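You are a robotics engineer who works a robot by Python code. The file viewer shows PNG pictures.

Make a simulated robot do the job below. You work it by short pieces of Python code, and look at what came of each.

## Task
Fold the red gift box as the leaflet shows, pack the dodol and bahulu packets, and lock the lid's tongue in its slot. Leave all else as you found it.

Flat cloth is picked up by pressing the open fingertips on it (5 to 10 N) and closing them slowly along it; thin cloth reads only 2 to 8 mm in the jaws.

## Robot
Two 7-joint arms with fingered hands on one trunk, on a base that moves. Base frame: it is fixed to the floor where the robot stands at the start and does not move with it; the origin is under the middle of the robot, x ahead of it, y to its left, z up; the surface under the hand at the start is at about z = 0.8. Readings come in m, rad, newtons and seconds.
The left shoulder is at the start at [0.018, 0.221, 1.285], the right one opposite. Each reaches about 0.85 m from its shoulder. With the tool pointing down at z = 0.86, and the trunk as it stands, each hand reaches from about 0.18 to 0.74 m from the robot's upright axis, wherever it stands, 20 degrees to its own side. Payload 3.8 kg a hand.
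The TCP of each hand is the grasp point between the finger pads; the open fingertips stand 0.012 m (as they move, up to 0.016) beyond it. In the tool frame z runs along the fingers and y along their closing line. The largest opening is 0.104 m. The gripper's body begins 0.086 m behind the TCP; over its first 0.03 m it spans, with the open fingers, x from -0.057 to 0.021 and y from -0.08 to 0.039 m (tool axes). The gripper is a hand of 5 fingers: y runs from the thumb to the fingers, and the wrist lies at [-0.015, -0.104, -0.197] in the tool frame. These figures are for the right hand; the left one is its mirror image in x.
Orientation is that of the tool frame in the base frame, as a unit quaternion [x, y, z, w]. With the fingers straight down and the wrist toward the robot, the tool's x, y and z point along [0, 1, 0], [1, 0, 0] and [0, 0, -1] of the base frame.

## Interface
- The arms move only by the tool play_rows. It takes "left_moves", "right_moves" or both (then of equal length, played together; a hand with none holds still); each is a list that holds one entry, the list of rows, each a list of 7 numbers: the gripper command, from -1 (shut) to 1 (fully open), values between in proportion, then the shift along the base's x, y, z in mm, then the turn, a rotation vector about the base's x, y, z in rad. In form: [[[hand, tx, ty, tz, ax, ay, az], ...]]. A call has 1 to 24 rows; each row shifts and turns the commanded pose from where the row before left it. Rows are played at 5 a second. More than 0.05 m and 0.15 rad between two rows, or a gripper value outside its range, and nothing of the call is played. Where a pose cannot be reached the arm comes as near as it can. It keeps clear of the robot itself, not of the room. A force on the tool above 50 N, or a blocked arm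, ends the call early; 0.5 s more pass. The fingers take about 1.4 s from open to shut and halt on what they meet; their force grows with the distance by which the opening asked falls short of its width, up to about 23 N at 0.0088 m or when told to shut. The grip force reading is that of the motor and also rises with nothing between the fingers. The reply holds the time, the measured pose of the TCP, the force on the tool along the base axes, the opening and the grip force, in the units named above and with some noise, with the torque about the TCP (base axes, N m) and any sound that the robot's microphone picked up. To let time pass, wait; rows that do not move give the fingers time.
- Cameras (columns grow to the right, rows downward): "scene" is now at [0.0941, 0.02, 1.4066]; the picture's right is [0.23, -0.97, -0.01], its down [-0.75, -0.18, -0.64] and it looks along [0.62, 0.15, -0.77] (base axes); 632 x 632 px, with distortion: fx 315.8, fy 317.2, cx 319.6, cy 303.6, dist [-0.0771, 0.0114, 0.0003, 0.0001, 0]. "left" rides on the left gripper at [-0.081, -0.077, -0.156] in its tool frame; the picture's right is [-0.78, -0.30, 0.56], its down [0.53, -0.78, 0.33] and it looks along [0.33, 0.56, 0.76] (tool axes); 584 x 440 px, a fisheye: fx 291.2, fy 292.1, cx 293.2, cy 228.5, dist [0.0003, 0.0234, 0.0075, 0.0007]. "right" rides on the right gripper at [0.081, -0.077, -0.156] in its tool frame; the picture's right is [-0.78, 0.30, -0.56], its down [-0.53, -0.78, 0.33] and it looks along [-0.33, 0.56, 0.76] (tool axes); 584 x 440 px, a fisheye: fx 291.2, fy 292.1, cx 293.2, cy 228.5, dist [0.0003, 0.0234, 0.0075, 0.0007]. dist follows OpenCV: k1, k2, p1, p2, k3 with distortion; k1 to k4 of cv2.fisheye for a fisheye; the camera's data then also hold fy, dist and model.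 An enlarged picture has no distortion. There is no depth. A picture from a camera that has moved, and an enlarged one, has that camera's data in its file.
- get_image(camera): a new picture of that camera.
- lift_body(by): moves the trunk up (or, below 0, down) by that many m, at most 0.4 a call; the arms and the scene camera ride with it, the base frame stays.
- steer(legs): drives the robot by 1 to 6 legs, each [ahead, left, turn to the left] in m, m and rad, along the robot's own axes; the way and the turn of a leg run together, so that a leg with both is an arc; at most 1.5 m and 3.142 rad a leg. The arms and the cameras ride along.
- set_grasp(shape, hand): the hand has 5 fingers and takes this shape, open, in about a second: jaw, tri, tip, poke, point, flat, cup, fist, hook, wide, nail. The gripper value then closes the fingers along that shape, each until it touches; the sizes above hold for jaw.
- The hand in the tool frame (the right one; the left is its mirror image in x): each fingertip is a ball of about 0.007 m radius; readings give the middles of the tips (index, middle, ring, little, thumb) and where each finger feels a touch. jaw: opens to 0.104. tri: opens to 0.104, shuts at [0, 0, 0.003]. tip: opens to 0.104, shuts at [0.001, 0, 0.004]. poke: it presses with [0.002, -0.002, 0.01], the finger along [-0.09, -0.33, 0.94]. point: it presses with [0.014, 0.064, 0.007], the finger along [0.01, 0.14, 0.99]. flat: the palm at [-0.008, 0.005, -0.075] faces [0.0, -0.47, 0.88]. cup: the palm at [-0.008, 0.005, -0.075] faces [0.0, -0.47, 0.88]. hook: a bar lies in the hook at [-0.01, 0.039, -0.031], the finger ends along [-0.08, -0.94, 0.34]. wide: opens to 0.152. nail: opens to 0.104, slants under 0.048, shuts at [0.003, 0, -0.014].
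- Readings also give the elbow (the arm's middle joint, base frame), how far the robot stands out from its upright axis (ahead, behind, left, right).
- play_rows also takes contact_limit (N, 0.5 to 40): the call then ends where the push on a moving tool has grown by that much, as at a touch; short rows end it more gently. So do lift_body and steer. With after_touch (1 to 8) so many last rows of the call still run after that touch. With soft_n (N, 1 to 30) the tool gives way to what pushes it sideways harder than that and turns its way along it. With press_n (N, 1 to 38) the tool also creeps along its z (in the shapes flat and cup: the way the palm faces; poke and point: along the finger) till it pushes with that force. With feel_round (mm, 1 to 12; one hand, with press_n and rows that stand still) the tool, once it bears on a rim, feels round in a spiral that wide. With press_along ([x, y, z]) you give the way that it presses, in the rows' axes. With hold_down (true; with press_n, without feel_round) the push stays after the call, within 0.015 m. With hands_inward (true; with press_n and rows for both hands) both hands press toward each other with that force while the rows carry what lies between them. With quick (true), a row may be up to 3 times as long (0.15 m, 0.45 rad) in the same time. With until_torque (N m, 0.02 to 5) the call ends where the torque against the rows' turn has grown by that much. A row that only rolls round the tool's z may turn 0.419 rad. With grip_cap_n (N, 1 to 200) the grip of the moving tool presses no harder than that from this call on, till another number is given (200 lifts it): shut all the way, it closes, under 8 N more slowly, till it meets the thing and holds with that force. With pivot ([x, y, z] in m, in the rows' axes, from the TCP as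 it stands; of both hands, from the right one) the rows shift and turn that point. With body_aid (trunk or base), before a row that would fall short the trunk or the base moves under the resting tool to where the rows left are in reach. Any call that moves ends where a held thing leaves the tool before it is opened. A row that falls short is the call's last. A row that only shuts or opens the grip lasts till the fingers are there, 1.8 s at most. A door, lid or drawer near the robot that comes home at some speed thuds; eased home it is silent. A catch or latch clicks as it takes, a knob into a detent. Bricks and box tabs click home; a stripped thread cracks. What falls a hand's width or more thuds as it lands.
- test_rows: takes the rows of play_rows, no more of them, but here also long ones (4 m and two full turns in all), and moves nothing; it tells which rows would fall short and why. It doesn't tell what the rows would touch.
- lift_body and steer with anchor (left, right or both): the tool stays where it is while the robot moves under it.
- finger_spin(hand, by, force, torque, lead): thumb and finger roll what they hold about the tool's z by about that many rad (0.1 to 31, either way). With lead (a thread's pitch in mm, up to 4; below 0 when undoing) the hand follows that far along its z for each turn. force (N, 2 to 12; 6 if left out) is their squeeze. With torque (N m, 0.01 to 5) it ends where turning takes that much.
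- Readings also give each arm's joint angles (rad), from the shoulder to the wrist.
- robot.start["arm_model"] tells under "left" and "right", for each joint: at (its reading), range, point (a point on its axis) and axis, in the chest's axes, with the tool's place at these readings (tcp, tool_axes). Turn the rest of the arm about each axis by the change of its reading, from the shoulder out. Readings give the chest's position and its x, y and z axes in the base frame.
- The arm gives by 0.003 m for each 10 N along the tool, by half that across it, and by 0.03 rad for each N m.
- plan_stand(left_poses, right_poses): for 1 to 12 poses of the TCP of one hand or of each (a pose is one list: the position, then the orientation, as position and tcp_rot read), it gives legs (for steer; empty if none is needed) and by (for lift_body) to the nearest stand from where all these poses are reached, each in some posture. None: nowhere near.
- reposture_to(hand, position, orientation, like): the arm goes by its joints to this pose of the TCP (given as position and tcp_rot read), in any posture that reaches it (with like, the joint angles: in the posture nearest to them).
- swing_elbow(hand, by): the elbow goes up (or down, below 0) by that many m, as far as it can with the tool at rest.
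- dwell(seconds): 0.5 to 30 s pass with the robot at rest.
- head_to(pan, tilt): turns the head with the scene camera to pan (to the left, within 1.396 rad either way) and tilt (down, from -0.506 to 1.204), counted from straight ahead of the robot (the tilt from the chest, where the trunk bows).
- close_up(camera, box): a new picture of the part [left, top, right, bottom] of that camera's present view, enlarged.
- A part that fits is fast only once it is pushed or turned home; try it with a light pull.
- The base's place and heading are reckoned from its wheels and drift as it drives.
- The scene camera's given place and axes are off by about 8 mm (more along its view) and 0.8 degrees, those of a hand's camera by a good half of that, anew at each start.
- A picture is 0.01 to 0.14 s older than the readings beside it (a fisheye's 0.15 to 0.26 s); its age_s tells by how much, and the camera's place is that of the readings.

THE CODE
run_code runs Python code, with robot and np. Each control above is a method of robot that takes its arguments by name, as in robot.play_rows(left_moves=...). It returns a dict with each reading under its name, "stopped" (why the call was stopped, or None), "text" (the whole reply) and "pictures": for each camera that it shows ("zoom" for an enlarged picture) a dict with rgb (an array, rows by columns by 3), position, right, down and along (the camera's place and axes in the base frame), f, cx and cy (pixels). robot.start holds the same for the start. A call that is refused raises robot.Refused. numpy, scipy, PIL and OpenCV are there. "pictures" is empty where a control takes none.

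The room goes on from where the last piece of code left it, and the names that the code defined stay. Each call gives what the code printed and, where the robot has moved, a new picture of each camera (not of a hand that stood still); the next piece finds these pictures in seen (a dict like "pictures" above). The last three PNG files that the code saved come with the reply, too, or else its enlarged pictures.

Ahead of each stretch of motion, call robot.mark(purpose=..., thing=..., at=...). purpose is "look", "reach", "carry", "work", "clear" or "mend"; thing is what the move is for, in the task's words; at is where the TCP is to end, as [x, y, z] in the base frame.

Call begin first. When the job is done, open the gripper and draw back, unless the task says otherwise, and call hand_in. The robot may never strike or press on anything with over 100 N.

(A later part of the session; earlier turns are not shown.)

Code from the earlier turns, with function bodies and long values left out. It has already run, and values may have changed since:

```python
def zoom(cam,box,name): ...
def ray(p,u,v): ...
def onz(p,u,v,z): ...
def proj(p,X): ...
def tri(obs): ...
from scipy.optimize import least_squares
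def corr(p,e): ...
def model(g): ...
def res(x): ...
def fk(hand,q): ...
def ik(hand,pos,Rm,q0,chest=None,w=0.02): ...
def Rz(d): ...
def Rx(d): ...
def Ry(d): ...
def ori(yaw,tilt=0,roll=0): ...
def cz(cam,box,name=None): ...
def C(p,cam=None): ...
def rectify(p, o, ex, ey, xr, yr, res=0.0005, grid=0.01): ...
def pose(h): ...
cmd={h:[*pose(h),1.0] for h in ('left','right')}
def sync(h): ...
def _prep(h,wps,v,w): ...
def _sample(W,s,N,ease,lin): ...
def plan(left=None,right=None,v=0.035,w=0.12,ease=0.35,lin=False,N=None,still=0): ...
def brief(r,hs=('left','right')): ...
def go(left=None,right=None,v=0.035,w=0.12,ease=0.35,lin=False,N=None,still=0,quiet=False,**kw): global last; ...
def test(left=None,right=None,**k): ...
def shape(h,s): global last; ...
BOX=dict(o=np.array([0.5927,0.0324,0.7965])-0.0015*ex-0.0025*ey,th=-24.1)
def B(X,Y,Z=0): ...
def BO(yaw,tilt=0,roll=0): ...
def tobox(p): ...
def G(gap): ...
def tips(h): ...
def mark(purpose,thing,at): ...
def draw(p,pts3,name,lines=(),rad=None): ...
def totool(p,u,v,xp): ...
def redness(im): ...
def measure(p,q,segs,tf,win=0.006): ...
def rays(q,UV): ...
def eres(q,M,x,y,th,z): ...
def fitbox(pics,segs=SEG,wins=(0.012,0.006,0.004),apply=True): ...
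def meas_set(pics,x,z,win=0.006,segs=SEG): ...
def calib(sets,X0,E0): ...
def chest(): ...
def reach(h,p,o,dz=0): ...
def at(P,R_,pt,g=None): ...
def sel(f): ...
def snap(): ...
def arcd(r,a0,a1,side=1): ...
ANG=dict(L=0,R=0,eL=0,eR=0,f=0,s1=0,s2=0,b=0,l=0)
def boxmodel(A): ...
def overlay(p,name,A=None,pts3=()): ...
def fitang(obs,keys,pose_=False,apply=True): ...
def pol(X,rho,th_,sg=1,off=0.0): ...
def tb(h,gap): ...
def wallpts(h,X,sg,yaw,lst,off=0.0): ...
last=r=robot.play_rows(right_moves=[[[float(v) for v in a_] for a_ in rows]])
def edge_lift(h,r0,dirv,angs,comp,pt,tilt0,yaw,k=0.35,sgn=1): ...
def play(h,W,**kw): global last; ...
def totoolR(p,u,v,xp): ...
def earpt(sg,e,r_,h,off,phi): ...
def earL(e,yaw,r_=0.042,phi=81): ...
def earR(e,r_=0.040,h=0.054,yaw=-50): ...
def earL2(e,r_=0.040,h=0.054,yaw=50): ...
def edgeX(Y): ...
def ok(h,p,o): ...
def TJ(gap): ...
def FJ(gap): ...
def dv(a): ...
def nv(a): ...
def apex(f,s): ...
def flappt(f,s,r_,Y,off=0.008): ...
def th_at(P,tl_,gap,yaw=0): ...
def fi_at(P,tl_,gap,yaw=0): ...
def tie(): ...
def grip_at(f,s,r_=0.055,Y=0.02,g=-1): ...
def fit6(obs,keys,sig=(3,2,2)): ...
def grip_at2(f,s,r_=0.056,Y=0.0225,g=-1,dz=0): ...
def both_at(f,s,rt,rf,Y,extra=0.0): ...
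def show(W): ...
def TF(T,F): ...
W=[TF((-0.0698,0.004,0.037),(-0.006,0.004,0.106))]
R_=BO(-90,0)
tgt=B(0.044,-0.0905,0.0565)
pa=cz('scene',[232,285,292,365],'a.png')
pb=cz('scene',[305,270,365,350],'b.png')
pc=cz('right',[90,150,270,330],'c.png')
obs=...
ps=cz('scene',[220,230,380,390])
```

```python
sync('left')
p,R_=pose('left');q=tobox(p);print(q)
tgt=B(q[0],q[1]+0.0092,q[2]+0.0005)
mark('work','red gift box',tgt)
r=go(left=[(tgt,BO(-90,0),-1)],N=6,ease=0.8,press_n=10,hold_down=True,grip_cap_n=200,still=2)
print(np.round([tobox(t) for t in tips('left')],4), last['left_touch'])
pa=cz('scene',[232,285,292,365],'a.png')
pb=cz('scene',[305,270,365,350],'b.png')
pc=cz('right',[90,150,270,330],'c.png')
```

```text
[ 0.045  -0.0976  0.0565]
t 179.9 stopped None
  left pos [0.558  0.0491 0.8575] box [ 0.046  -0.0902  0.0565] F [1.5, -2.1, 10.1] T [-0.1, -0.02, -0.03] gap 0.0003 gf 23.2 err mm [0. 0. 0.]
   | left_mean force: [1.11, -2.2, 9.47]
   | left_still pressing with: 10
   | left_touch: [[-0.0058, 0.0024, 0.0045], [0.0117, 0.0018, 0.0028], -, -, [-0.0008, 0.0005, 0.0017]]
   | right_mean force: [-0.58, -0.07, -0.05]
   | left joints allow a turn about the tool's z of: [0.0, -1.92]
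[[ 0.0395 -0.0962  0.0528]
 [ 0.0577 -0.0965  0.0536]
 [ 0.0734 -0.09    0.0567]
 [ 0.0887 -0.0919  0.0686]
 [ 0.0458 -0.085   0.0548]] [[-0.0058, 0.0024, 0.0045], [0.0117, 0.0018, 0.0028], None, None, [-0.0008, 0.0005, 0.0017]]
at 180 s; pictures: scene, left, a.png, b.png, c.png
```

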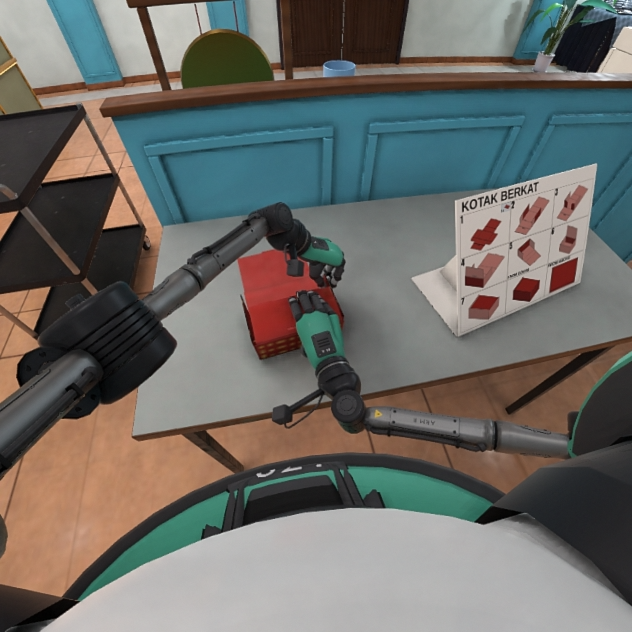

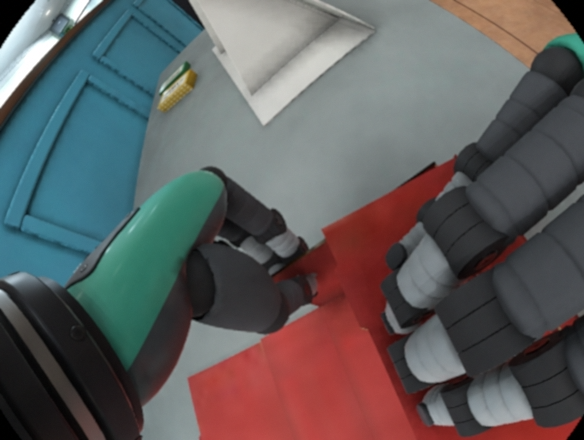

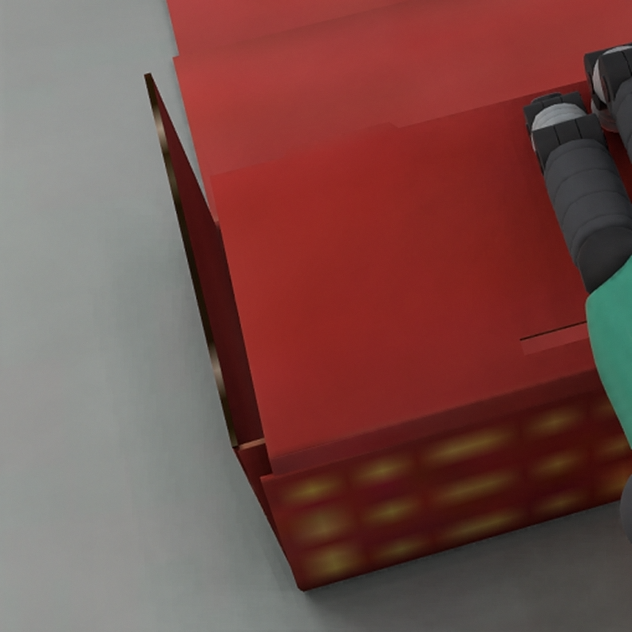

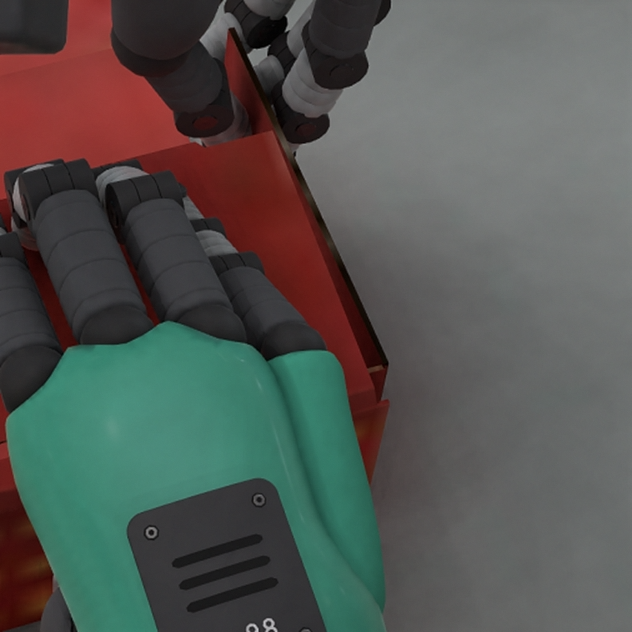

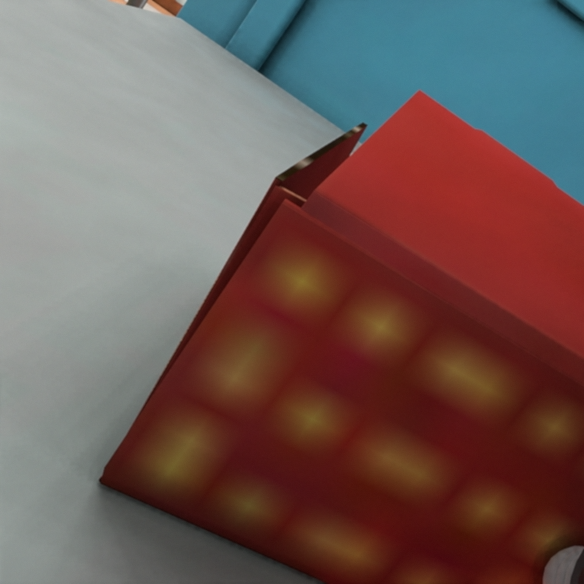

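```python
obs=[(pa,{'bfL':(302,590),'ftL':(260,477),'tfL':(236,448),'tbL':(148,74),'inL':(213,175),'btL':(174,57),'stL':(268,457)}),
     (pb,{'tfR':(386,365),'ftR':(388,401),'inR':(273,130),'tbR':(231,29)}),
     (pc,{'bfL':(101,481),'ftL':(285,200),'tfL':(277,179),'tbL':(363,124),'inL':(420,92)})]
fitang(obs,['L','R','f','s2'],pose_=True)
print(BOX)
for h in ('left','right'): print(h,np.round([tobox(t) for t in tips(h)],4))
W=[both_at(f,s,rt,rf,0.0) for f,s,rt,rf in [(89,88,0.037,0.055),(90,110,0.037,0.052),(90,130,0.038,0.05),(90,150,0.038,0.047),(90,165,0.038,0.045),(90,180,0.038,0.043)]]
show(W)
test(right=W,v=0.01,w=0.06)
# clearance between right hand and left camera
Lp,LR=pose('left');lc=Lp+LR@np.array([-0.081,-0.077,-0.156]);print('left cam',tobox(lc))
for p,R_,g in W:
    print('wrist',tobox(p+R_@np.array([-0.015,-0.104,-0.197])),'cam',tobox(p+R_@np.array([0.081,-0.077,-0.156])),'knuckle',tobox(p+R_@np.array([-0.015,0.04,-0.086])))
```

```text
{'L': np.float64(86.1), 'R': np.float64(87.1), 'f': np.float64(82.5), 's2': np.float64(44.5)} [ 0.5153  0.1414 -1.3046] res mm [1.2 0.7 1.  0.7 1.2 1.1 0.6 1.1 0.5 0.9 0.4 2.7 3.5 1.2 2.  0.9]
{'o': array([0.5153, 0.1414, 0.801 ]), 'th': np.float64(-1.304645916730158)}
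left [[ 0.0382 -0.0973  0.0528]
 [ 0.0564 -0.0978  0.0536]
 [ 0.0722 -0.0915  0.0567]
 [ 0.0875 -0.0936  0.0686]
 [ 0.0447 -0.0861  0.0548]]
right [[-0.009   0.0007  0.1056]
 [-0.0078 -0.0158  0.1074]
 [-0.011  -0.0328  0.1087]
 [-0.0214 -0.0472  0.1159]
 [-0.0725 -0.0058  0.0355]]
T [-0.0703  0.0378] F [-0.0057  0.0931] gap 0.071 tilt -42
T [-0.0696  0.038 ] F [-0.0067  0.0713] gap 0.057 tilt -29
T [-0.0696  0.039 ] F [-0.0145  0.055 ] gap 0.044 tilt -18
T [-0.0696  0.039 ] F [-0.0273  0.0436] gap 0.029 tilt -8
T [-0.0696  0.039 ] F [-0.0382  0.0384] gap 0.018 tilt -2
T [-0.0696  0.039 ] F [-0.0496  0.0363] gap 0.006 tilt 3
every row is in reach
right fingertips at the last pose, as now bent (base frame): [[0.502, 0.148, 0.834], [0.502, 0.131, 0.834], [0.501, 0.114, 0.838], [0.5, 0.1, 0.851], [0.407, 0.144, 0.841]]
left cam [-0.0349 -0.0136  0.2128]
wrist [-0.2485 -0.015   0.1462] cam [-0.2011  0.081   0.1335] knuckle [-0.0671 -0.015   0.1589]
wrist [-0.2264 -0.015   0.1788] cam [-0.1828  0.081   0.1562] knuckle [-0.0465 -0.015   0.1522]
wrist [-0.2019 -0.015   0.206 ] cam [-0.1637  0.081   0.1752] knuckle [-0.0309 -0.015   0.1442]
wrist [-0.1803 -0.015   0.2242] cam [-0.1476  0.081   0.1876] knuckle [-0.0216 -0.015   0.1354]
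wrist [-0.1641 -0.015   0.2354] cam [-0.1358  0.081   0.1953] knuckle [-0.0166 -0.015   0.1292]
wrist [-0.1521 -0.015   0.2433] cam [-0.1274  0.081   0.2008] knuckle [-0.0145 -0.015   0.1245]
at 180 s; pictures: scene
```

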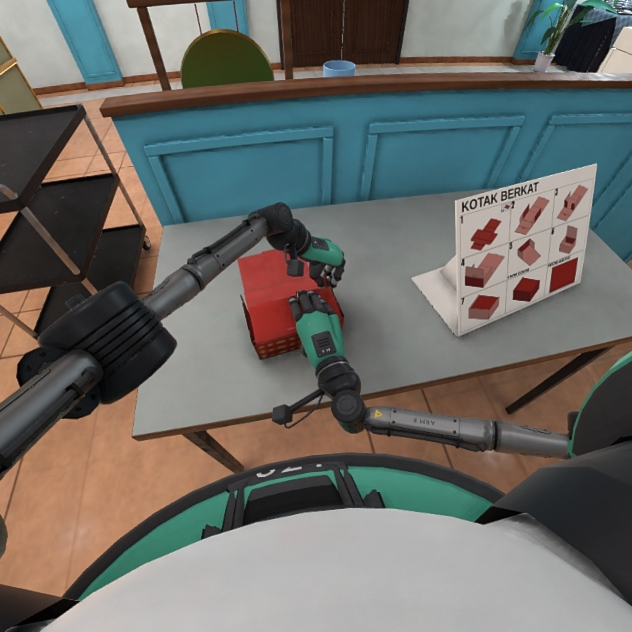

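```python
def rollpt(s,rf,tx=-0.0682,tz=0.038,Y=0.002,f=90):
    F=apex(f,s)+rf*dv(f+s)+0.008*nv(f+s)+[0,Y,0]
    return TF((tx,Y,tz),F)
W=[rollpt(88,0.054,Y=-0.002),rollpt(110,0.052,Y=0),rollpt(130,0.05),rollpt(150,0.047),rollpt(163,0.045)]
show(W)
mark('work','inner flap of the red gift box',W[-1][0])
r=go(right=W,v=0.008,w=0.06,ease=0.5,contact_limit=6)
print(np.round([tobox(t) for t in tips('right')],4), last['right_touch'], last['left_contact_force'])
ps=cz('scene',[220,230,380,390],'s_now.png')
```

```text
T [-0.0682  0.038 ] F [-0.0051  0.0921] gap 0.069 tilt -42
T [-0.0682  0.038 ] F [-0.0067  0.0713] gap 0.056 tilt -30
T [-0.0682  0.038 ] F [-0.0145  0.055 ] gap 0.042 tilt -19
T [-0.0682  0.038 ] F [-0.0273  0.0436] gap 0.027 tilt -10
T [-0.0682  0.038 ] F [-0.0368  0.0392] gap 0.018 tilt -5
t 183.3 stopped None
  right pos [0.4625 0.1435 0.8422] box [-0.0528  0.0009  0.0412] F [2.3, -1.0, 0.0] T [-0.02, -0.03, -0.02] gap 0.0338 gf 5.4 err mm [-0.4 -1.1 -0.6]
   | left_still pressing with: 10
   | left_touch: [[-0.0051, 0.0027, 0.0037], [0.0119, 0.0018, 0.003], -, -, [0.0002, 0.0, 0.002]]
   | right_touch: [[0.0058, 0.0202, 0.0065], [-0.0105, 0.0202, 0.0056], -, -, -]
   | right joints allow a turn about the tool's z of: [1.396, -2.269]
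[[-0.0274  0.0072  0.0387]
 [-0.0274 -0.0101  0.0401]
 [-0.0281 -0.0267  0.044 ]
 [-0.0321 -0.0412  0.0546]
 [-0.072   0.0007  0.038 ]] [[0.0058, 0.0202, 0.0065], [-0.0105, 0.0202, 0.0056], None, None, None] [-0.6, -0.6, 11.2]
at 183 s; pictures: scene, right, s_now.png
```

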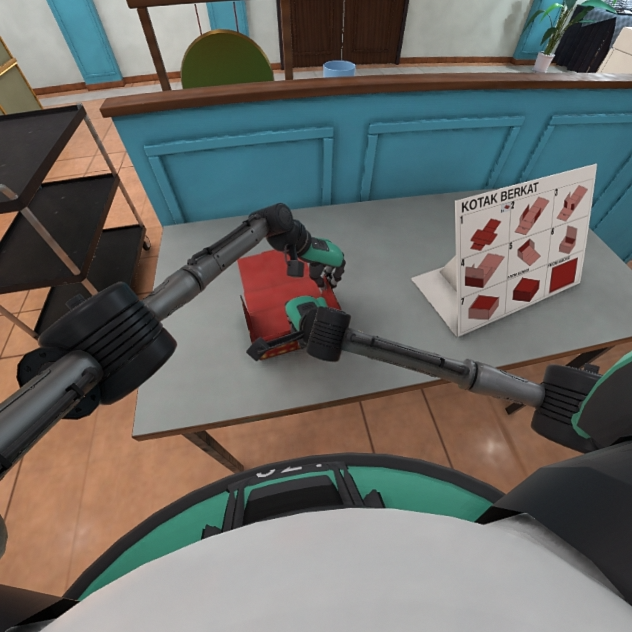

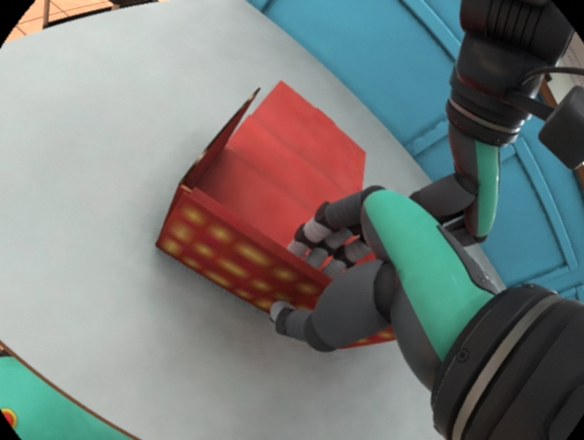

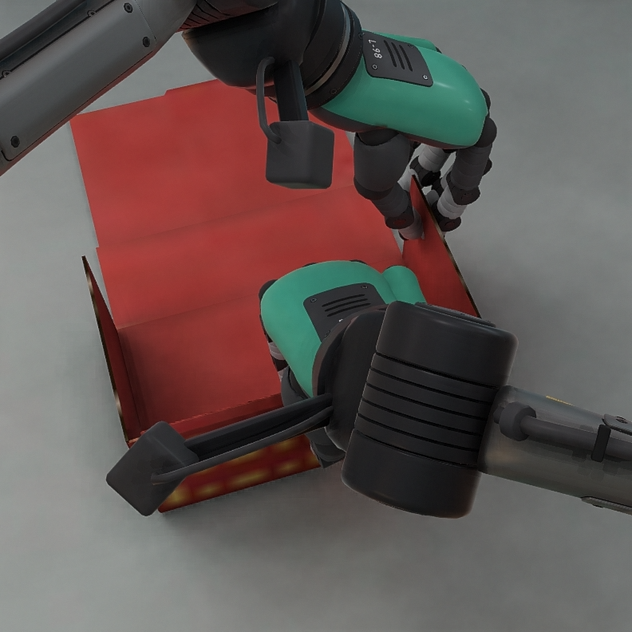

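```python
pc=cz('right',[140,80,340,280],'c.png')
pl=cz('left',[200,100,540,440],'l_now.png')
pa=cz('scene',[232,285,292,365],'a.png')
```

```text
at 183 s; pictures: c.png, l_now.png, a.png
```

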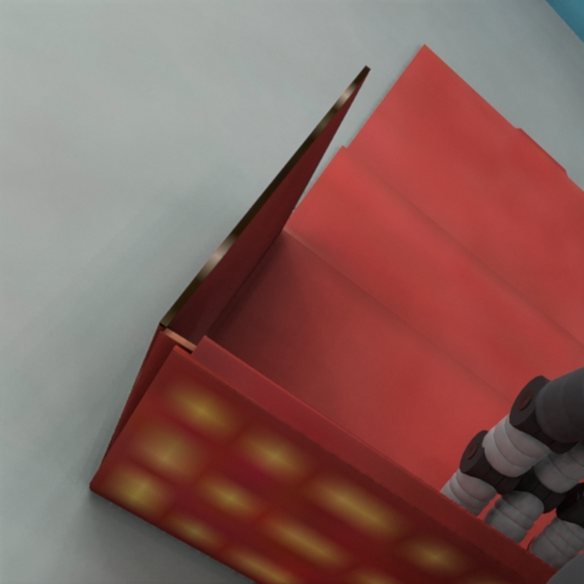

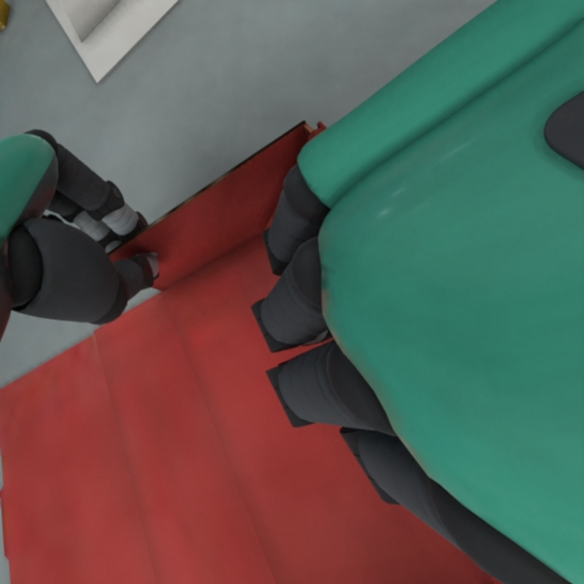

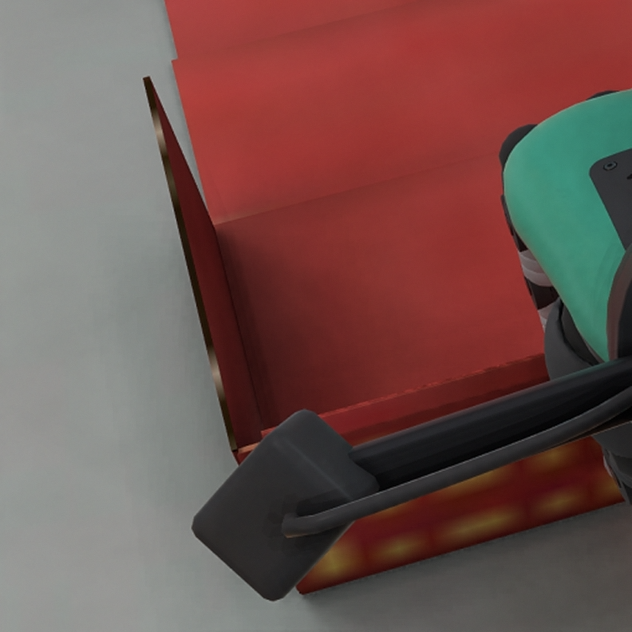

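```python
pc2=cz('right',[175,165,235,225],'c2.png')
pl2=cz('left',[340,140,400,200],'l2.png')
ANG.update(s1=70,s2=80)
obs=[(pc,{'bfL':(92,488),'ftL':(175,346),'tfL':(161,324),'tbL':(367,67),'btL':(342,147),'lidL':(425,45),'stL':(203,336)}),
     (pa,{'bfL':(302,594),'tfL':(237,451),'tbL':(147,77),'btL':(173,60)})]
fitang(obs,['L','f','s1'],pose_=True,apply=False)
overlay(pc,'c.png',A=dict(ANG,f=88),pts3=list(tips('right')))
```

```text
{'L': np.float64(86.1), 'f': np.float64(87.1), 's1': np.float64(55.6)} [ 0.5131  0.1414 -1.8873] res mm [1.6 0.5 0.4 0.8 1.1 1.  0.2 0.9 1.7 1.4 1.8]
at 183 s; pictures: c2.png, l2.png, c.png
```

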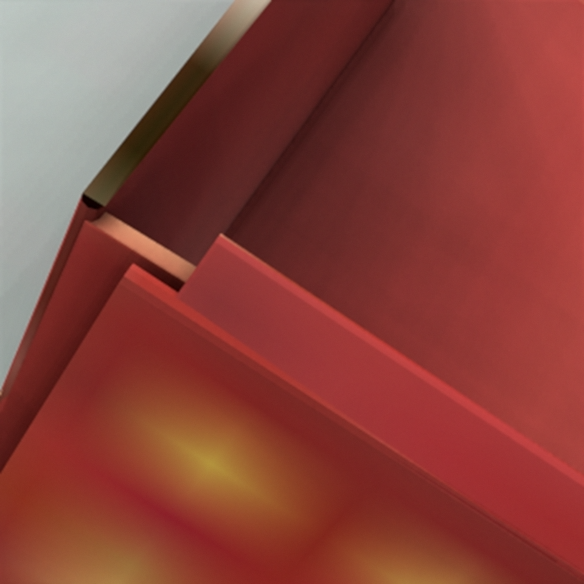

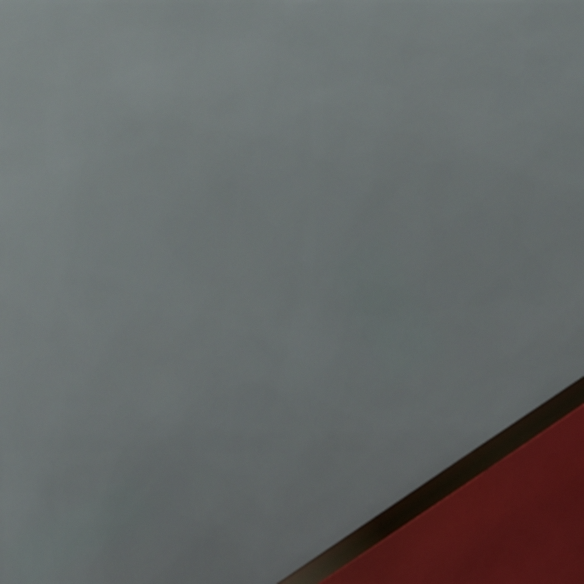

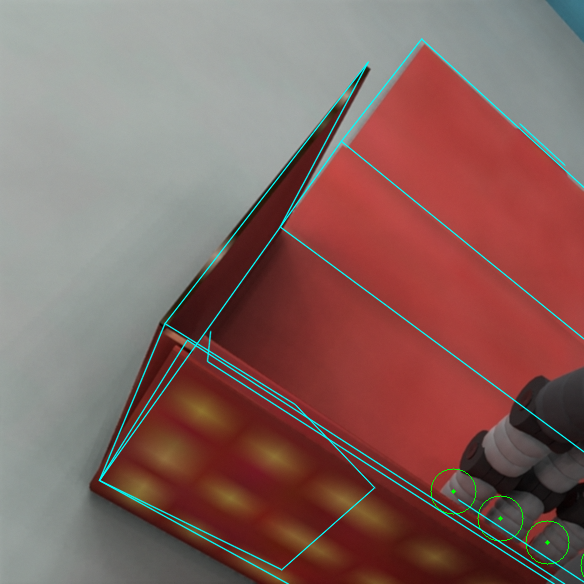

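```python
BOX['o'][:2]=[0.5140,0.1414];BOX['th']=-1.6
print(tobox(cmd['right'][0]),cmd['right'][2])
W=[(B(-0.052,0.002,0.0412),BO(0,-4),G(0.008)),(B(-0.055,0.002,0.039),BO(0,-2),G(0.002)),(B(-0.058,0.002,0.036),BO(0,0),-1)]
mark('work','inner flap of the red gift box',W[-1][0])
r=go(right=W,N=7,ease=0.3,grip_cap_n=16,still=3)
print(np.round([tobox(t) for t in tips('right')],4), last['right_touch'], last['left_contact_force'])
pc=cz('right',[140,80,340,280],'c.png')
pl=cz('left',[200,100,540,440],'l_now.png')
pa=cz('scene',[232,285,292,365],'a.png')
```

```text
[-0.0512  0.0018  0.0418] -0.6618068670732976
t 185.4 stopped None
  right pos [0.4589 0.1442 0.8413] box [-0.0552  0.0013  0.0403] F [5.3, -3.3, 6.6] T [-0.04, -0.09, 0.06] gap 0.0235 gf 16.0 err mm [ 2.8 -0.8  4.3]
   | left_mean force: [-1.58, 0.05, 10.95]
   | left_still pressing with: 10
   | left_touch: [[-0.0049, 0.0023, 0.0046], [0.01, 0.0017, 0.0031], -, -, [0.0, 0.0001, 0.0023]]
   | right_mean force: [5.6, -1.99, 5.84]
   | right_touch: [[0.006, 0.0148, 0.0048], [-0.0113, 0.0157, 0.0057], [-0.0279, 0.0153, 0.0021], -, [0.0, -0.007, 0.001]]
   | right joints allow a turn about the tool's z of: [1.396, -2.094]
[[-0.0346  0.007   0.0363]
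 [-0.0336 -0.0093  0.0381]
 [-0.0352 -0.0266  0.0408]
 [-0.0384 -0.0414  0.0527]
 [-0.0668  0.0008  0.0398]] [[0.006, 0.0148, 0.0048], [-0.0113, 0.0157, 0.0057], [-0.0279, 0.0153, 0.0021], None, [0.0, -0.007, 0.001]] [-1.9, 0.2, 9.5]
at 185 s; pictures: scene, right, c.png, l_now.png, a.png
```

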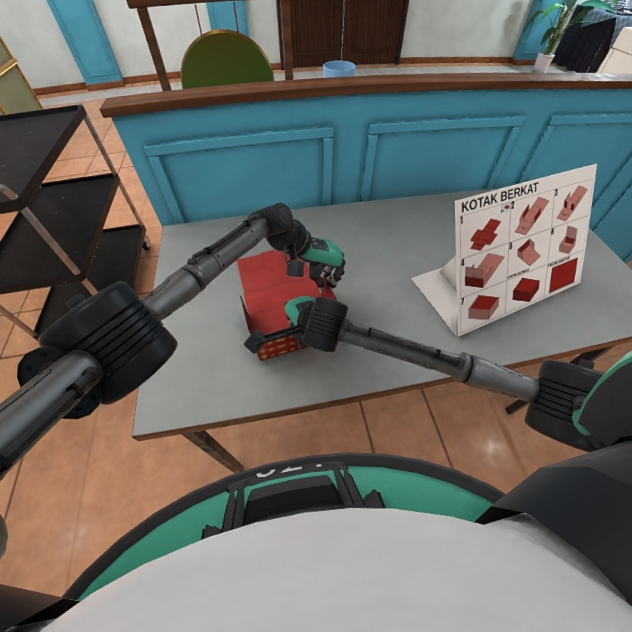

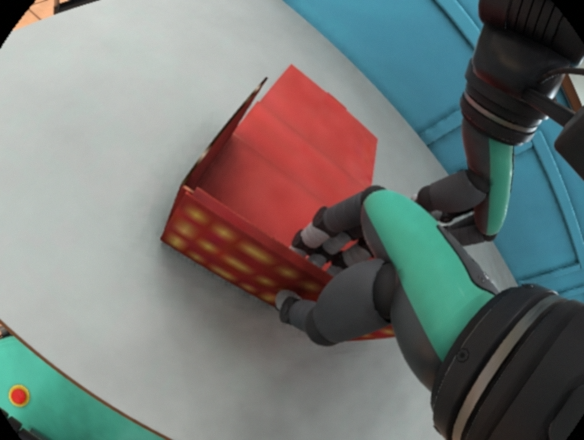

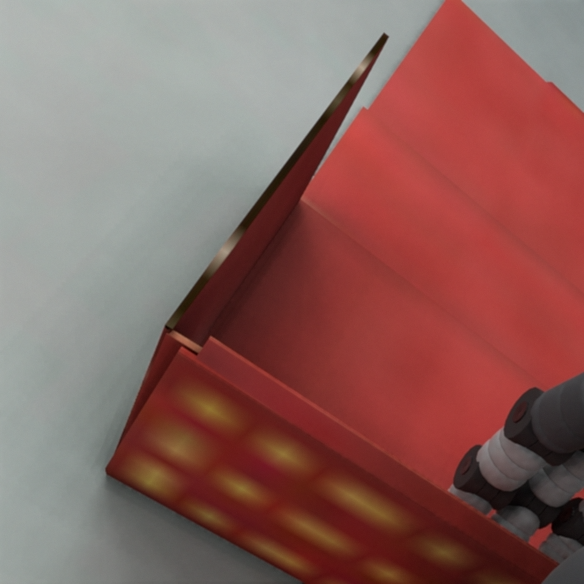

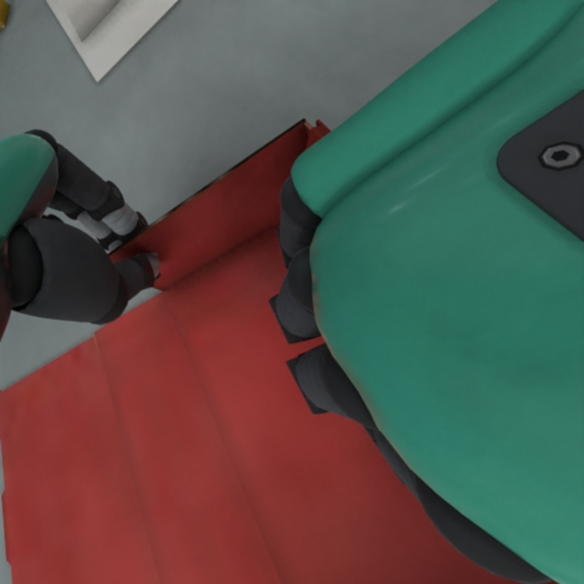

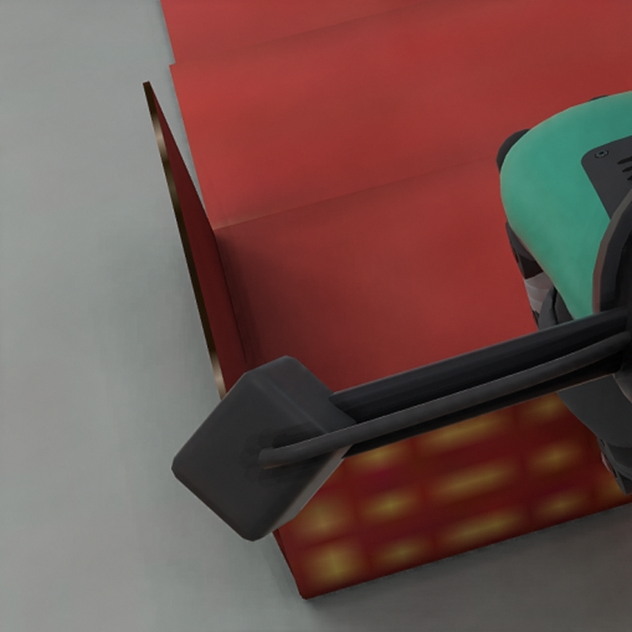

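```python
pc2=cz('right',[175,165,235,225],'c2.png')
pl2=cz('left',[375,145,445,215],'l2.png')
pb=cz('scene',[305,270,365,350],'b.png')
```

```text
at 185 s; pictures: c2.png, l2.png, b.png
```

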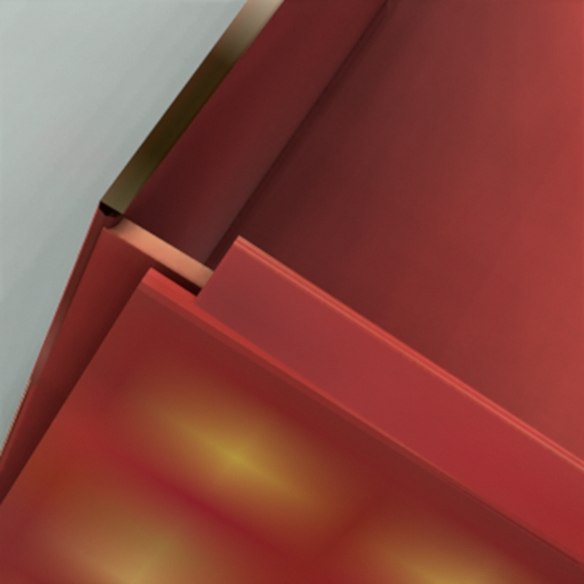

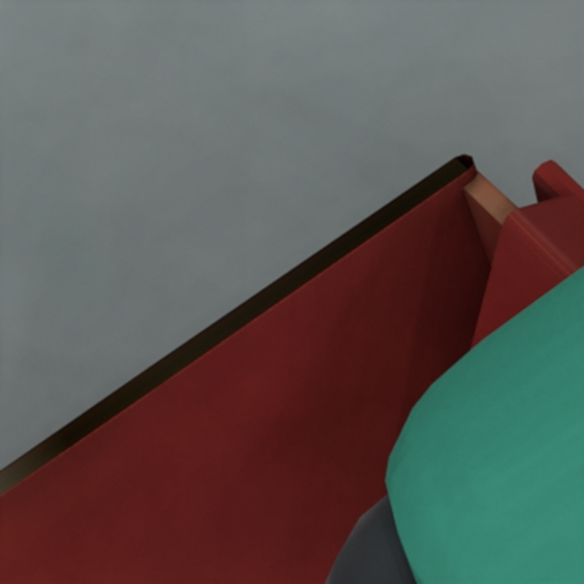

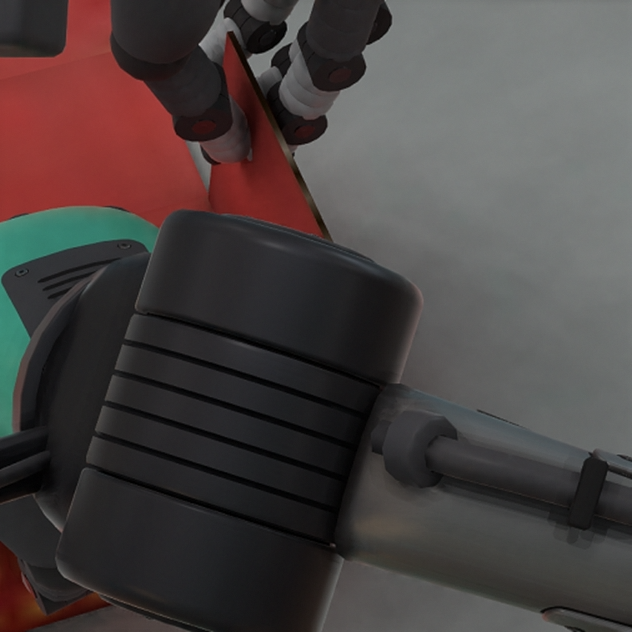

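```python
def onY(p,u,v,Y):
    o,d=ray(C(p),u,v);ob=tobox(o);db=Rz(-BOX['th'])@d
    return ob+db*(Y-ob[1])/db[1]
def onZb(p,u,v,Z):
    return tobox(onz(C(p),u,v,0.801+Z))
np.set_printoptions(precision=4,suppress=True)
print('left cam')
tf=onZb(pl2,468,160,0.0766);print('tfR',tf, 'wall far',onZb(pl2,0,482,0.0766))
print('ear',onZb(pl2,474,180,0.0756),onZb(pl2,508,213,0.0756))
print('ft',onZb(pl2,545,170,0.0796),onZb(pl2,584,203,0.0796))
for Z in (0.080,0.083): print('strip',onZb(pl2,553,198,0.080),onZb(pl2,517,209,Z),onZb(pl2,580,266,Z))
Y0=onZb(pl2,517,209,0.082)[1]
for dy in (0,0.001,0.002): print('flap edge',onY(pl2,507,217,Y0),onY(pl2,473,345,Y0+dy))
print('right cam')
print('tfL',onZb(pc2,108,205,0.0766),onZb(pc2,265,0,0.0766))
print('ear',onZb(pc2,113,226,0.0756),onZb(pc2,208,278,0.0756))
print('ft',onZb(pc2,149,275,0.0796),onZb(pc2,584,562,0.0796))
q=onZb(pc2,198,296,0.0796);print('strip0',q,'strip1',onY(pc2,238,238,q[1]))
print('bfL',onZb(pc,107,470,0.0))
```

```text
left cam
tfR [-0.0609 -0.0927  0.0766] wall far [-0.023  -0.0923  0.0766]
ear [-0.0605 -0.0917  0.0756] [-0.0606 -0.088   0.0756]
ft [-0.0631 -0.087   0.0796] [-0.0633 -0.0833  0.0796]
strip [-0.0621 -0.0847  0.08  ] [-0.0602 -0.0855  0.08  ] [-0.0605 -0.0795  0.08  ]
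strip [-0.0621 -0.0847  0.08  ] [-0.0595 -0.0838  0.083 ] [-0.0598 -0.0779  0.083 ]
flap edge [-0.059  -0.0844  0.0818] [-0.0546 -0.0844  0.0691]
flap edge [-0.059  -0.0844  0.0818] [-0.0543 -0.0834  0.0711]
flap edge [-0.059  -0.0844  0.0818] [-0.054  -0.0824  0.073 ]
right cam
tfL [-0.0653  0.0959  0.0766] [-0.045   0.0959  0.0766]
ear [-0.0658  0.095   0.0756] [-0.0652  0.0887  0.0756]
ft [-0.0697  0.0915  0.0796] [-0.0701  0.0597  0.0796]
strip0 [-0.0691  0.0885  0.0796] strip1 [-0.0671  0.0885  0.0845]
bfL [-0.0668  0.0912  0.    ]
at 185 s; pictures: none, as the robot has not moved
```

```python
gp=0.044
W=[at(B(-0.0672,0.001,0.040),BO(0,-6),TJ(gp),G(gp))]
mark('mend','inner flap of the red gift box',W[-1][0])
r=go(right=W,N=5,ease=0.3,still=3)
print(np.round([tobox(t) for t in tips('right')],4), last['right_touch'], last['left_contact_force'])
def corner_views():
    global pc2,pl2,pc
    ps=robot.get_image(camera='right')['pictures']['right'];ps=dict(ps);ps['cam']='right'
    u,v=proj(C(ps),B(-0.064,0.088,0.078))[0];pc2=cz('right',[u-30,v-30,u+30,v+30],'c2.png')
    ps=robot.get_image(camera='left')['pictures']['left'];ps=dict(ps);ps['cam']='left'
    u,v=proj(C(ps),B(-0.057,-0.086,0.076))[0];pl2=cz('left',[u-35,v-35,u+35,v+35],'l2.png')
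corner_views()
pa=cz('scene',[232,285,292,365],'a.png')
```

```text
t 187.7 stopped None
  right pos [0.4739 0.1425 0.844 ] box [-0.0401 -0.      0.043 ] F [1.5, 0.2, -0.5] T [-0.01, -0.01, -0.02] gap 0.0465 gf 0.0 err mm [-1.7 -1.  -2.4]
   | left_mean force: [1.85, -1.85, 10.32]
   | left_still pressing with: 10
   | left_touch: [[-0.0081, 0.0009, 0.0035], [0.01, 0.001, 0.003], -, -, [-0.0009, -0.0006, 0.0022]]
   | right_mean force: [0.18, 0.51, 0.29]
   | right_touch: [[0.007, 0.025, 0.0078], -, -, -, -]
   | right joints allow a turn about the tool's z of: [1.396, -2.094]
[[-0.0101  0.0052  0.0419]
 [-0.0081 -0.011   0.0419]
 [-0.0111 -0.0279  0.0453]
 [-0.0093 -0.0432  0.0579]
 [-0.0689  0.0005  0.0365]] [[0.007, 0.025, 0.0078], None, None, None, None] [3.8, -2.9, 10.7]
at 188 s; pictures: scene, right, c2.png, l2.png, a.png
```

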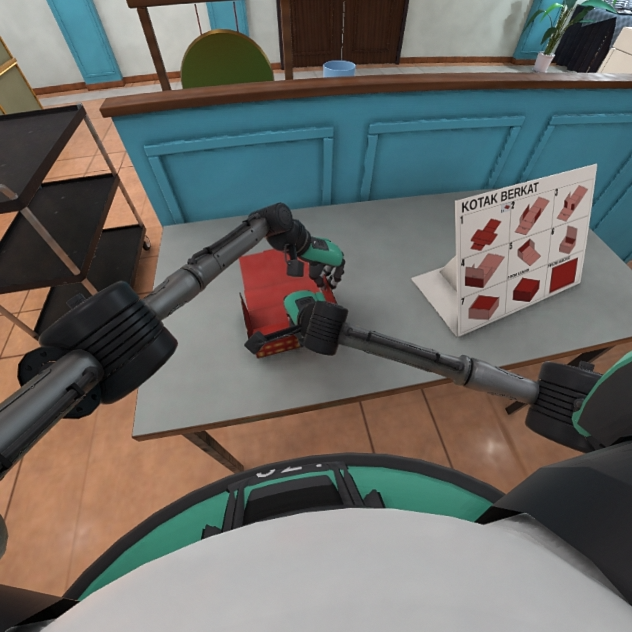

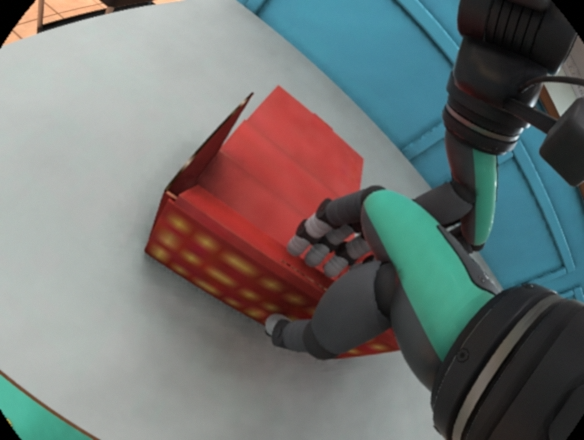

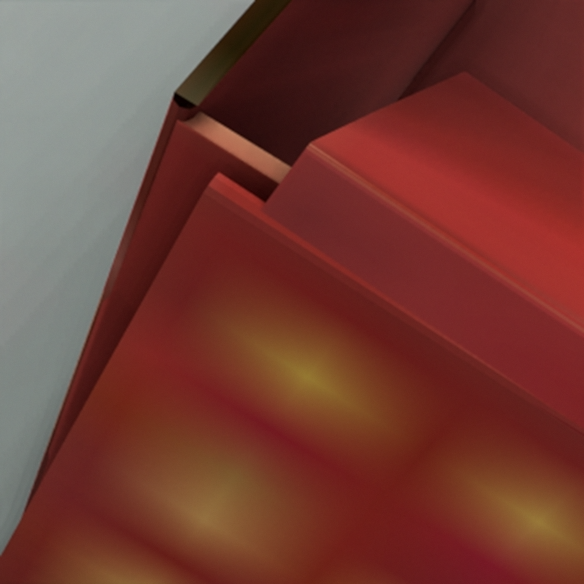

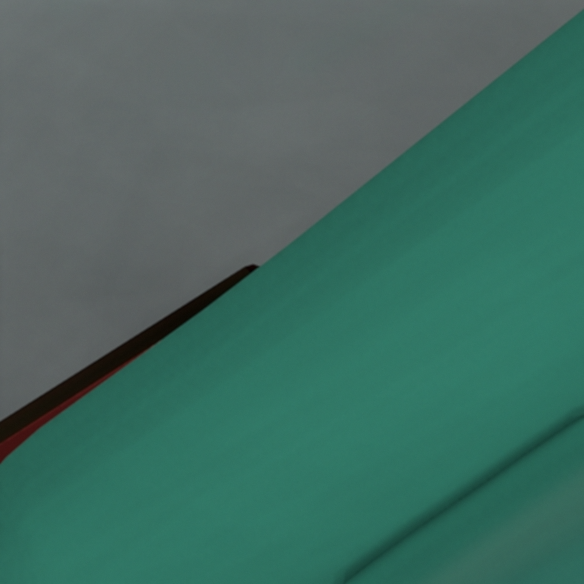

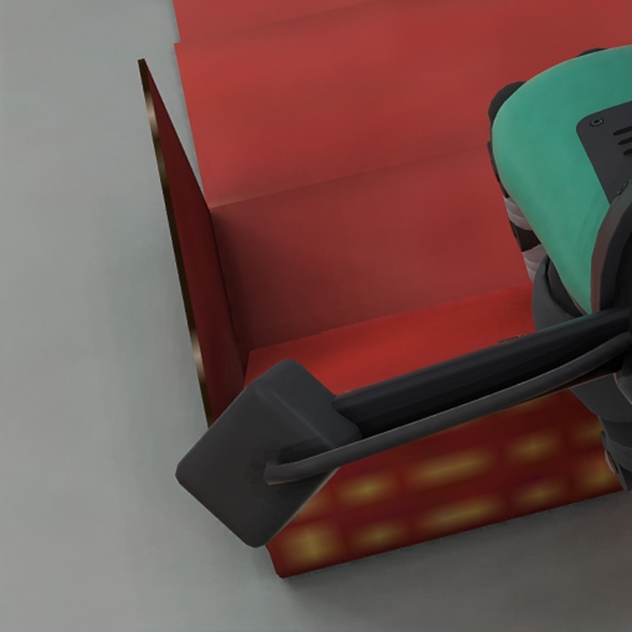

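```python
pc=cz('right',[130,70,330,270],'c.png')
pb=cz('scene',[305,262,365,342],'b.png')
pl=cz('left',[200,100,540,440],'l_now.png')
```

```text
at 188 s; pictures: c.png, b.png, l_now.png
```

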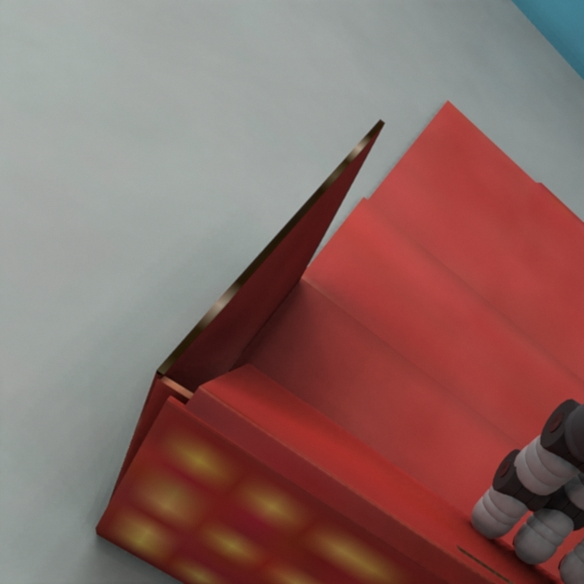

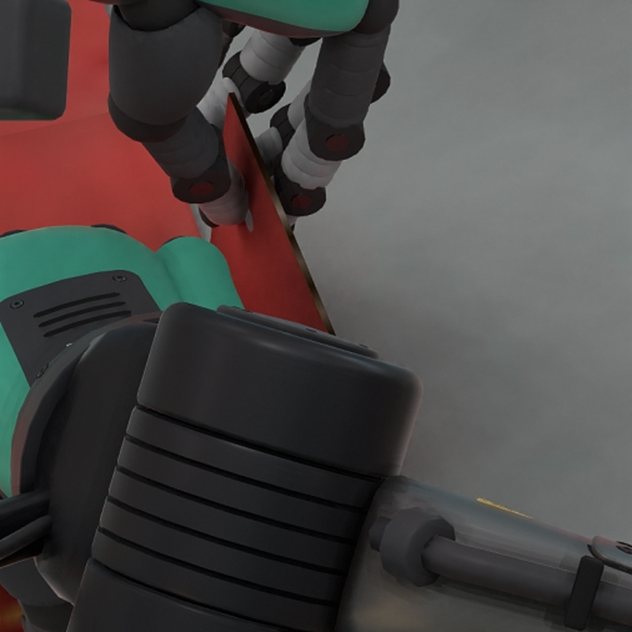

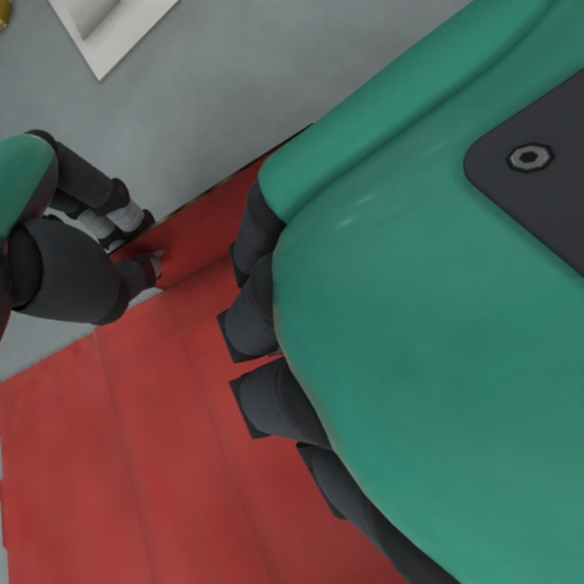

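```python
ANG.update(s1=67,s2=67,f=86)
obs=[(pc,{'bfL':(98,533),'ftL':(171,397),'tfL':(159,373),'tbL':(382,122),'btL':(362,198),'lidL':(447,100),'inL':(248,363),'bbL':(303,277)}),
     (pa,{'bfL':(281,577),'tbL':(142,60),'btL':(175,43),'inL':(250,351),'bbL':(210,207)}),
     (pb,{'tbR':(232,94)})]
fitang(obs,['L','R','f','s2'],pose_=True,apply=True)
X,res=tri([(C(pc),248,363),(C(pa),250,351)]);print('flap corner',tobox(X),res, 'model',boxmodel(ANG)['inL'])
for k,a,b in [('bfL',(98,533),(281,577)),('tbL',(382,122),(142,60)),('bbL',(303,277),(210,207))]:
    X,res=tri([(C(pc),*a),(C(pa),*b)]);print(k,tobox(X),res)
for h in ('left','right'): print(h,np.round([tobox(t) for t in tips(h)],4))
```

```text
{'L': np.float64(86.0), 'R': np.float64(87.1), 'f': np.float64(85.9), 's2': np.float64(70.3)} [ 0.5177  0.1436 -3.3578] res mm [2.6 0.4 0.5 1.3 1.4 0.6 1.1 1.4 0.8 0.9 1.3 1.1 2.5 1.3]
flap corner [0.0032 0.0869 0.0131] [0.2, 0.2] model [-0.0092  0.0857  0.03  ]
bfL [-0.0705  0.0905  0.016 ] [0.1, 0.1]
tbL [0.0661 0.0968 0.0723] [0.4, 0.4]
bbL [ 0.0686  0.0908 -0.004 ] [0.4, 0.4]
left [[ 0.0388 -0.0957  0.0509]
 [ 0.0567 -0.0971  0.0523]
 [ 0.0742 -0.0904  0.0556]
 [ 0.0895 -0.092   0.0675]
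 [ 0.0464 -0.086   0.0535]]
right [[-0.0138  0.0026  0.0419]
 [-0.0113 -0.0137  0.0419]
 [-0.0138 -0.0306  0.0453]
 [-0.0115 -0.0459  0.0579]
 [-0.0724 -0.004   0.0365]]
at 188 s; pictures: none, as the robot has not moved
```

```python
sync('left');print(tobox(cmd['left'][0]))
oL=BO(-90,0)
WL=[(B(0.052,-0.089,0.103),oL,G(0.028)),(B(0.058,-0.04,0.12),oL,G(0.028)),(B(0.04,0.06,0.118),oL,G(0.028)),(B(0.014,0.096,0.098),oL,G(0.028)),(B(0.012,0.097,0.055),oL,G(0.028))]
test(left=WL,v=0.03)
for w_ in (WL[2],WL[-1]): reach('left',w_[0],w_[1])
def corner(T,FX,FZ,yaw,roll=0):
    # right hand: thumb centre at T (box), index centre at box X=FX, Z=FZ
    T=np.array(T,float)
    def f(x):
        gap,tl=x;R_=BO(yaw,tl,roll)
        v=Rz(-BOX['th'])@R_@(FJ(gap)+[0.006,0,0]-TJ(gap))+T
        return [v[0]-FX,v[2]-FZ]
    s=least_squares(f,[0.05,0],x_scale=[0.01,5]);gap,tl=s.x
    return at(B(*T),BO(yaw,tl,roll),TJ(gap),G(gap))
def fingers(w_,h='right'):
    p,R_,g=w_;gp=(g+1)*0.052;sg=1 if h=='right' else -1
    P=[FJ(gp)+[0.006*sg,0,0],FJ(gp)+[-0.011*sg,0,0],FJ(gp)+[-0.028*sg,0,-0.004],FJ(gp)+[-0.043*sg,0,-0.018],TJ(gp),np.array([-0.015*sg,-0.104,-0.197]),np.array([0.081*sg,-0.077,-0.156]),np.array([0.008*sg,0.025,-0.086])]
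    return np.array([tobox(p+R_@q) for q in P])
for rl in (10,-10):
    w_=corner((-0.052,-0.099,0.05),-0.049,0.036,80,rl);print(rl,'gap',(w_[2]+1)*0.052);print(fingers(w_).round(3))
```

```text
[ 0.0468 -0.0912  0.0553]
every row is in reach
left fingertips at the last pose, as now bent (base frame): [[0.524, 0.238, 0.846], [0.543, 0.236, 0.846], [0.56, 0.241, 0.85], [0.576, 0.238, 0.862], [0.533, 0.247, 0.848]]
left [0.561 0.201 0.919] [ 0.94  0.45 -1.03  1.29  1.45 -1.15 -0.91] 0.0 0.0 elbow [0.34 0.53 1.13] wrist [0.58 0.3  1.12]
left [0.535 0.24  0.856] [ 0.8   0.55 -1.05  1.34  1.46 -1.05 -1.  ] 0.0 0.0 elbow [0.31 0.56 1.11] wrist [0.56 0.34 1.05]
10 gap 0.04039936671291316
[[-0.049 -0.046  0.036]
 [-0.033 -0.05   0.033]
 [-0.015 -0.053  0.034]
 [ 0.002 -0.053  0.045]
 [-0.052 -0.099  0.05 ]
 [-0.008 -0.133  0.257]
 [-0.104 -0.096  0.227]
 [-0.032 -0.029  0.123]]
-10 gap 0.037297020649641584
[[-0.049 -0.05   0.036]
 [-0.032 -0.052  0.039]
 [-0.016 -0.053  0.046]
 [-0.004 -0.052  0.062]
 [-0.052 -0.099  0.05 ]
 [-0.077 -0.127  0.261]
 [-0.161 -0.098  0.2  ]
 [-0.063 -0.027  0.122]]
at 188 s; pictures: scene
```

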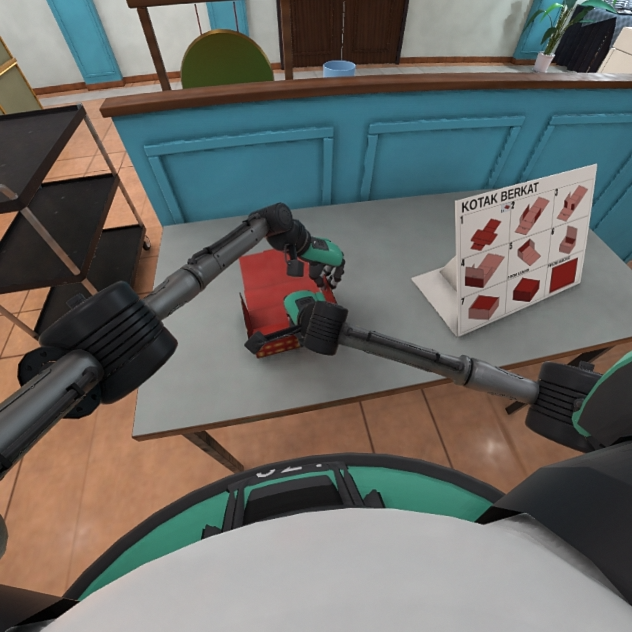

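```python
def gopre(h,W,npre=2,dz=0.0,**kw):
    # open the fingers first (npre rows, easing off by dz), then flow along W
    global last
    g=W[0][2];cmd[h][2]=g;cmd[h][0]=cmd[h][0]+np.array([0,0,dz])
    pk={k:kw.pop(k) for k in ('v','w','ease','lin','N','still') if k in kw}
    rows,end=plan(**{h:W},**pk)
    a=[[float(g),0,0,dz*1000/npre,0,0,0]]*npre+rows[h]
    n=len(a);k=int(np.ceil(n/24));m=int(np.ceil(n/k))
    for i in range(0,n,m):
        last=robot.play_rows(**{h+'_moves':[a[i:i+m]]},**kw)
        if last['stopped']: break
    cmd[h]=end[h]
    if last['stopped']: sync(h)
    brief(last,[h]);return last
mark('mend','left side wall of the red gift box',WL[-1][0])
r=gopre('left',WL,npre=2,dz=0.002,v=0.024,ease=0.6)
pa=cz('scene',[222,275,292,365],'a.png')
pb=cz('scene',[305,262,365,342],'b.png')
pl=cz('left',[150,80,510,440],'l_now.png')
```

```text
t 191.3 stopped None
  left pos [0.5323 0.2418 0.849 ] box [0.0088 0.0989 0.048 ] F [-0.8, -0.7, 0.3] T [0.0, 0.02, 0.0] gap 0.0265 gf 0.0 err mm [-3.   2.1 -7. ]
   | right_touch: [-, -, -, -, [0.0001, -0.0229, 0.0036]]
   | left joints allow a turn about the tool's z of: [1.222, -3.316]
at 191 s; pictures: scene, left, a.png, b.png, l_now.png
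```

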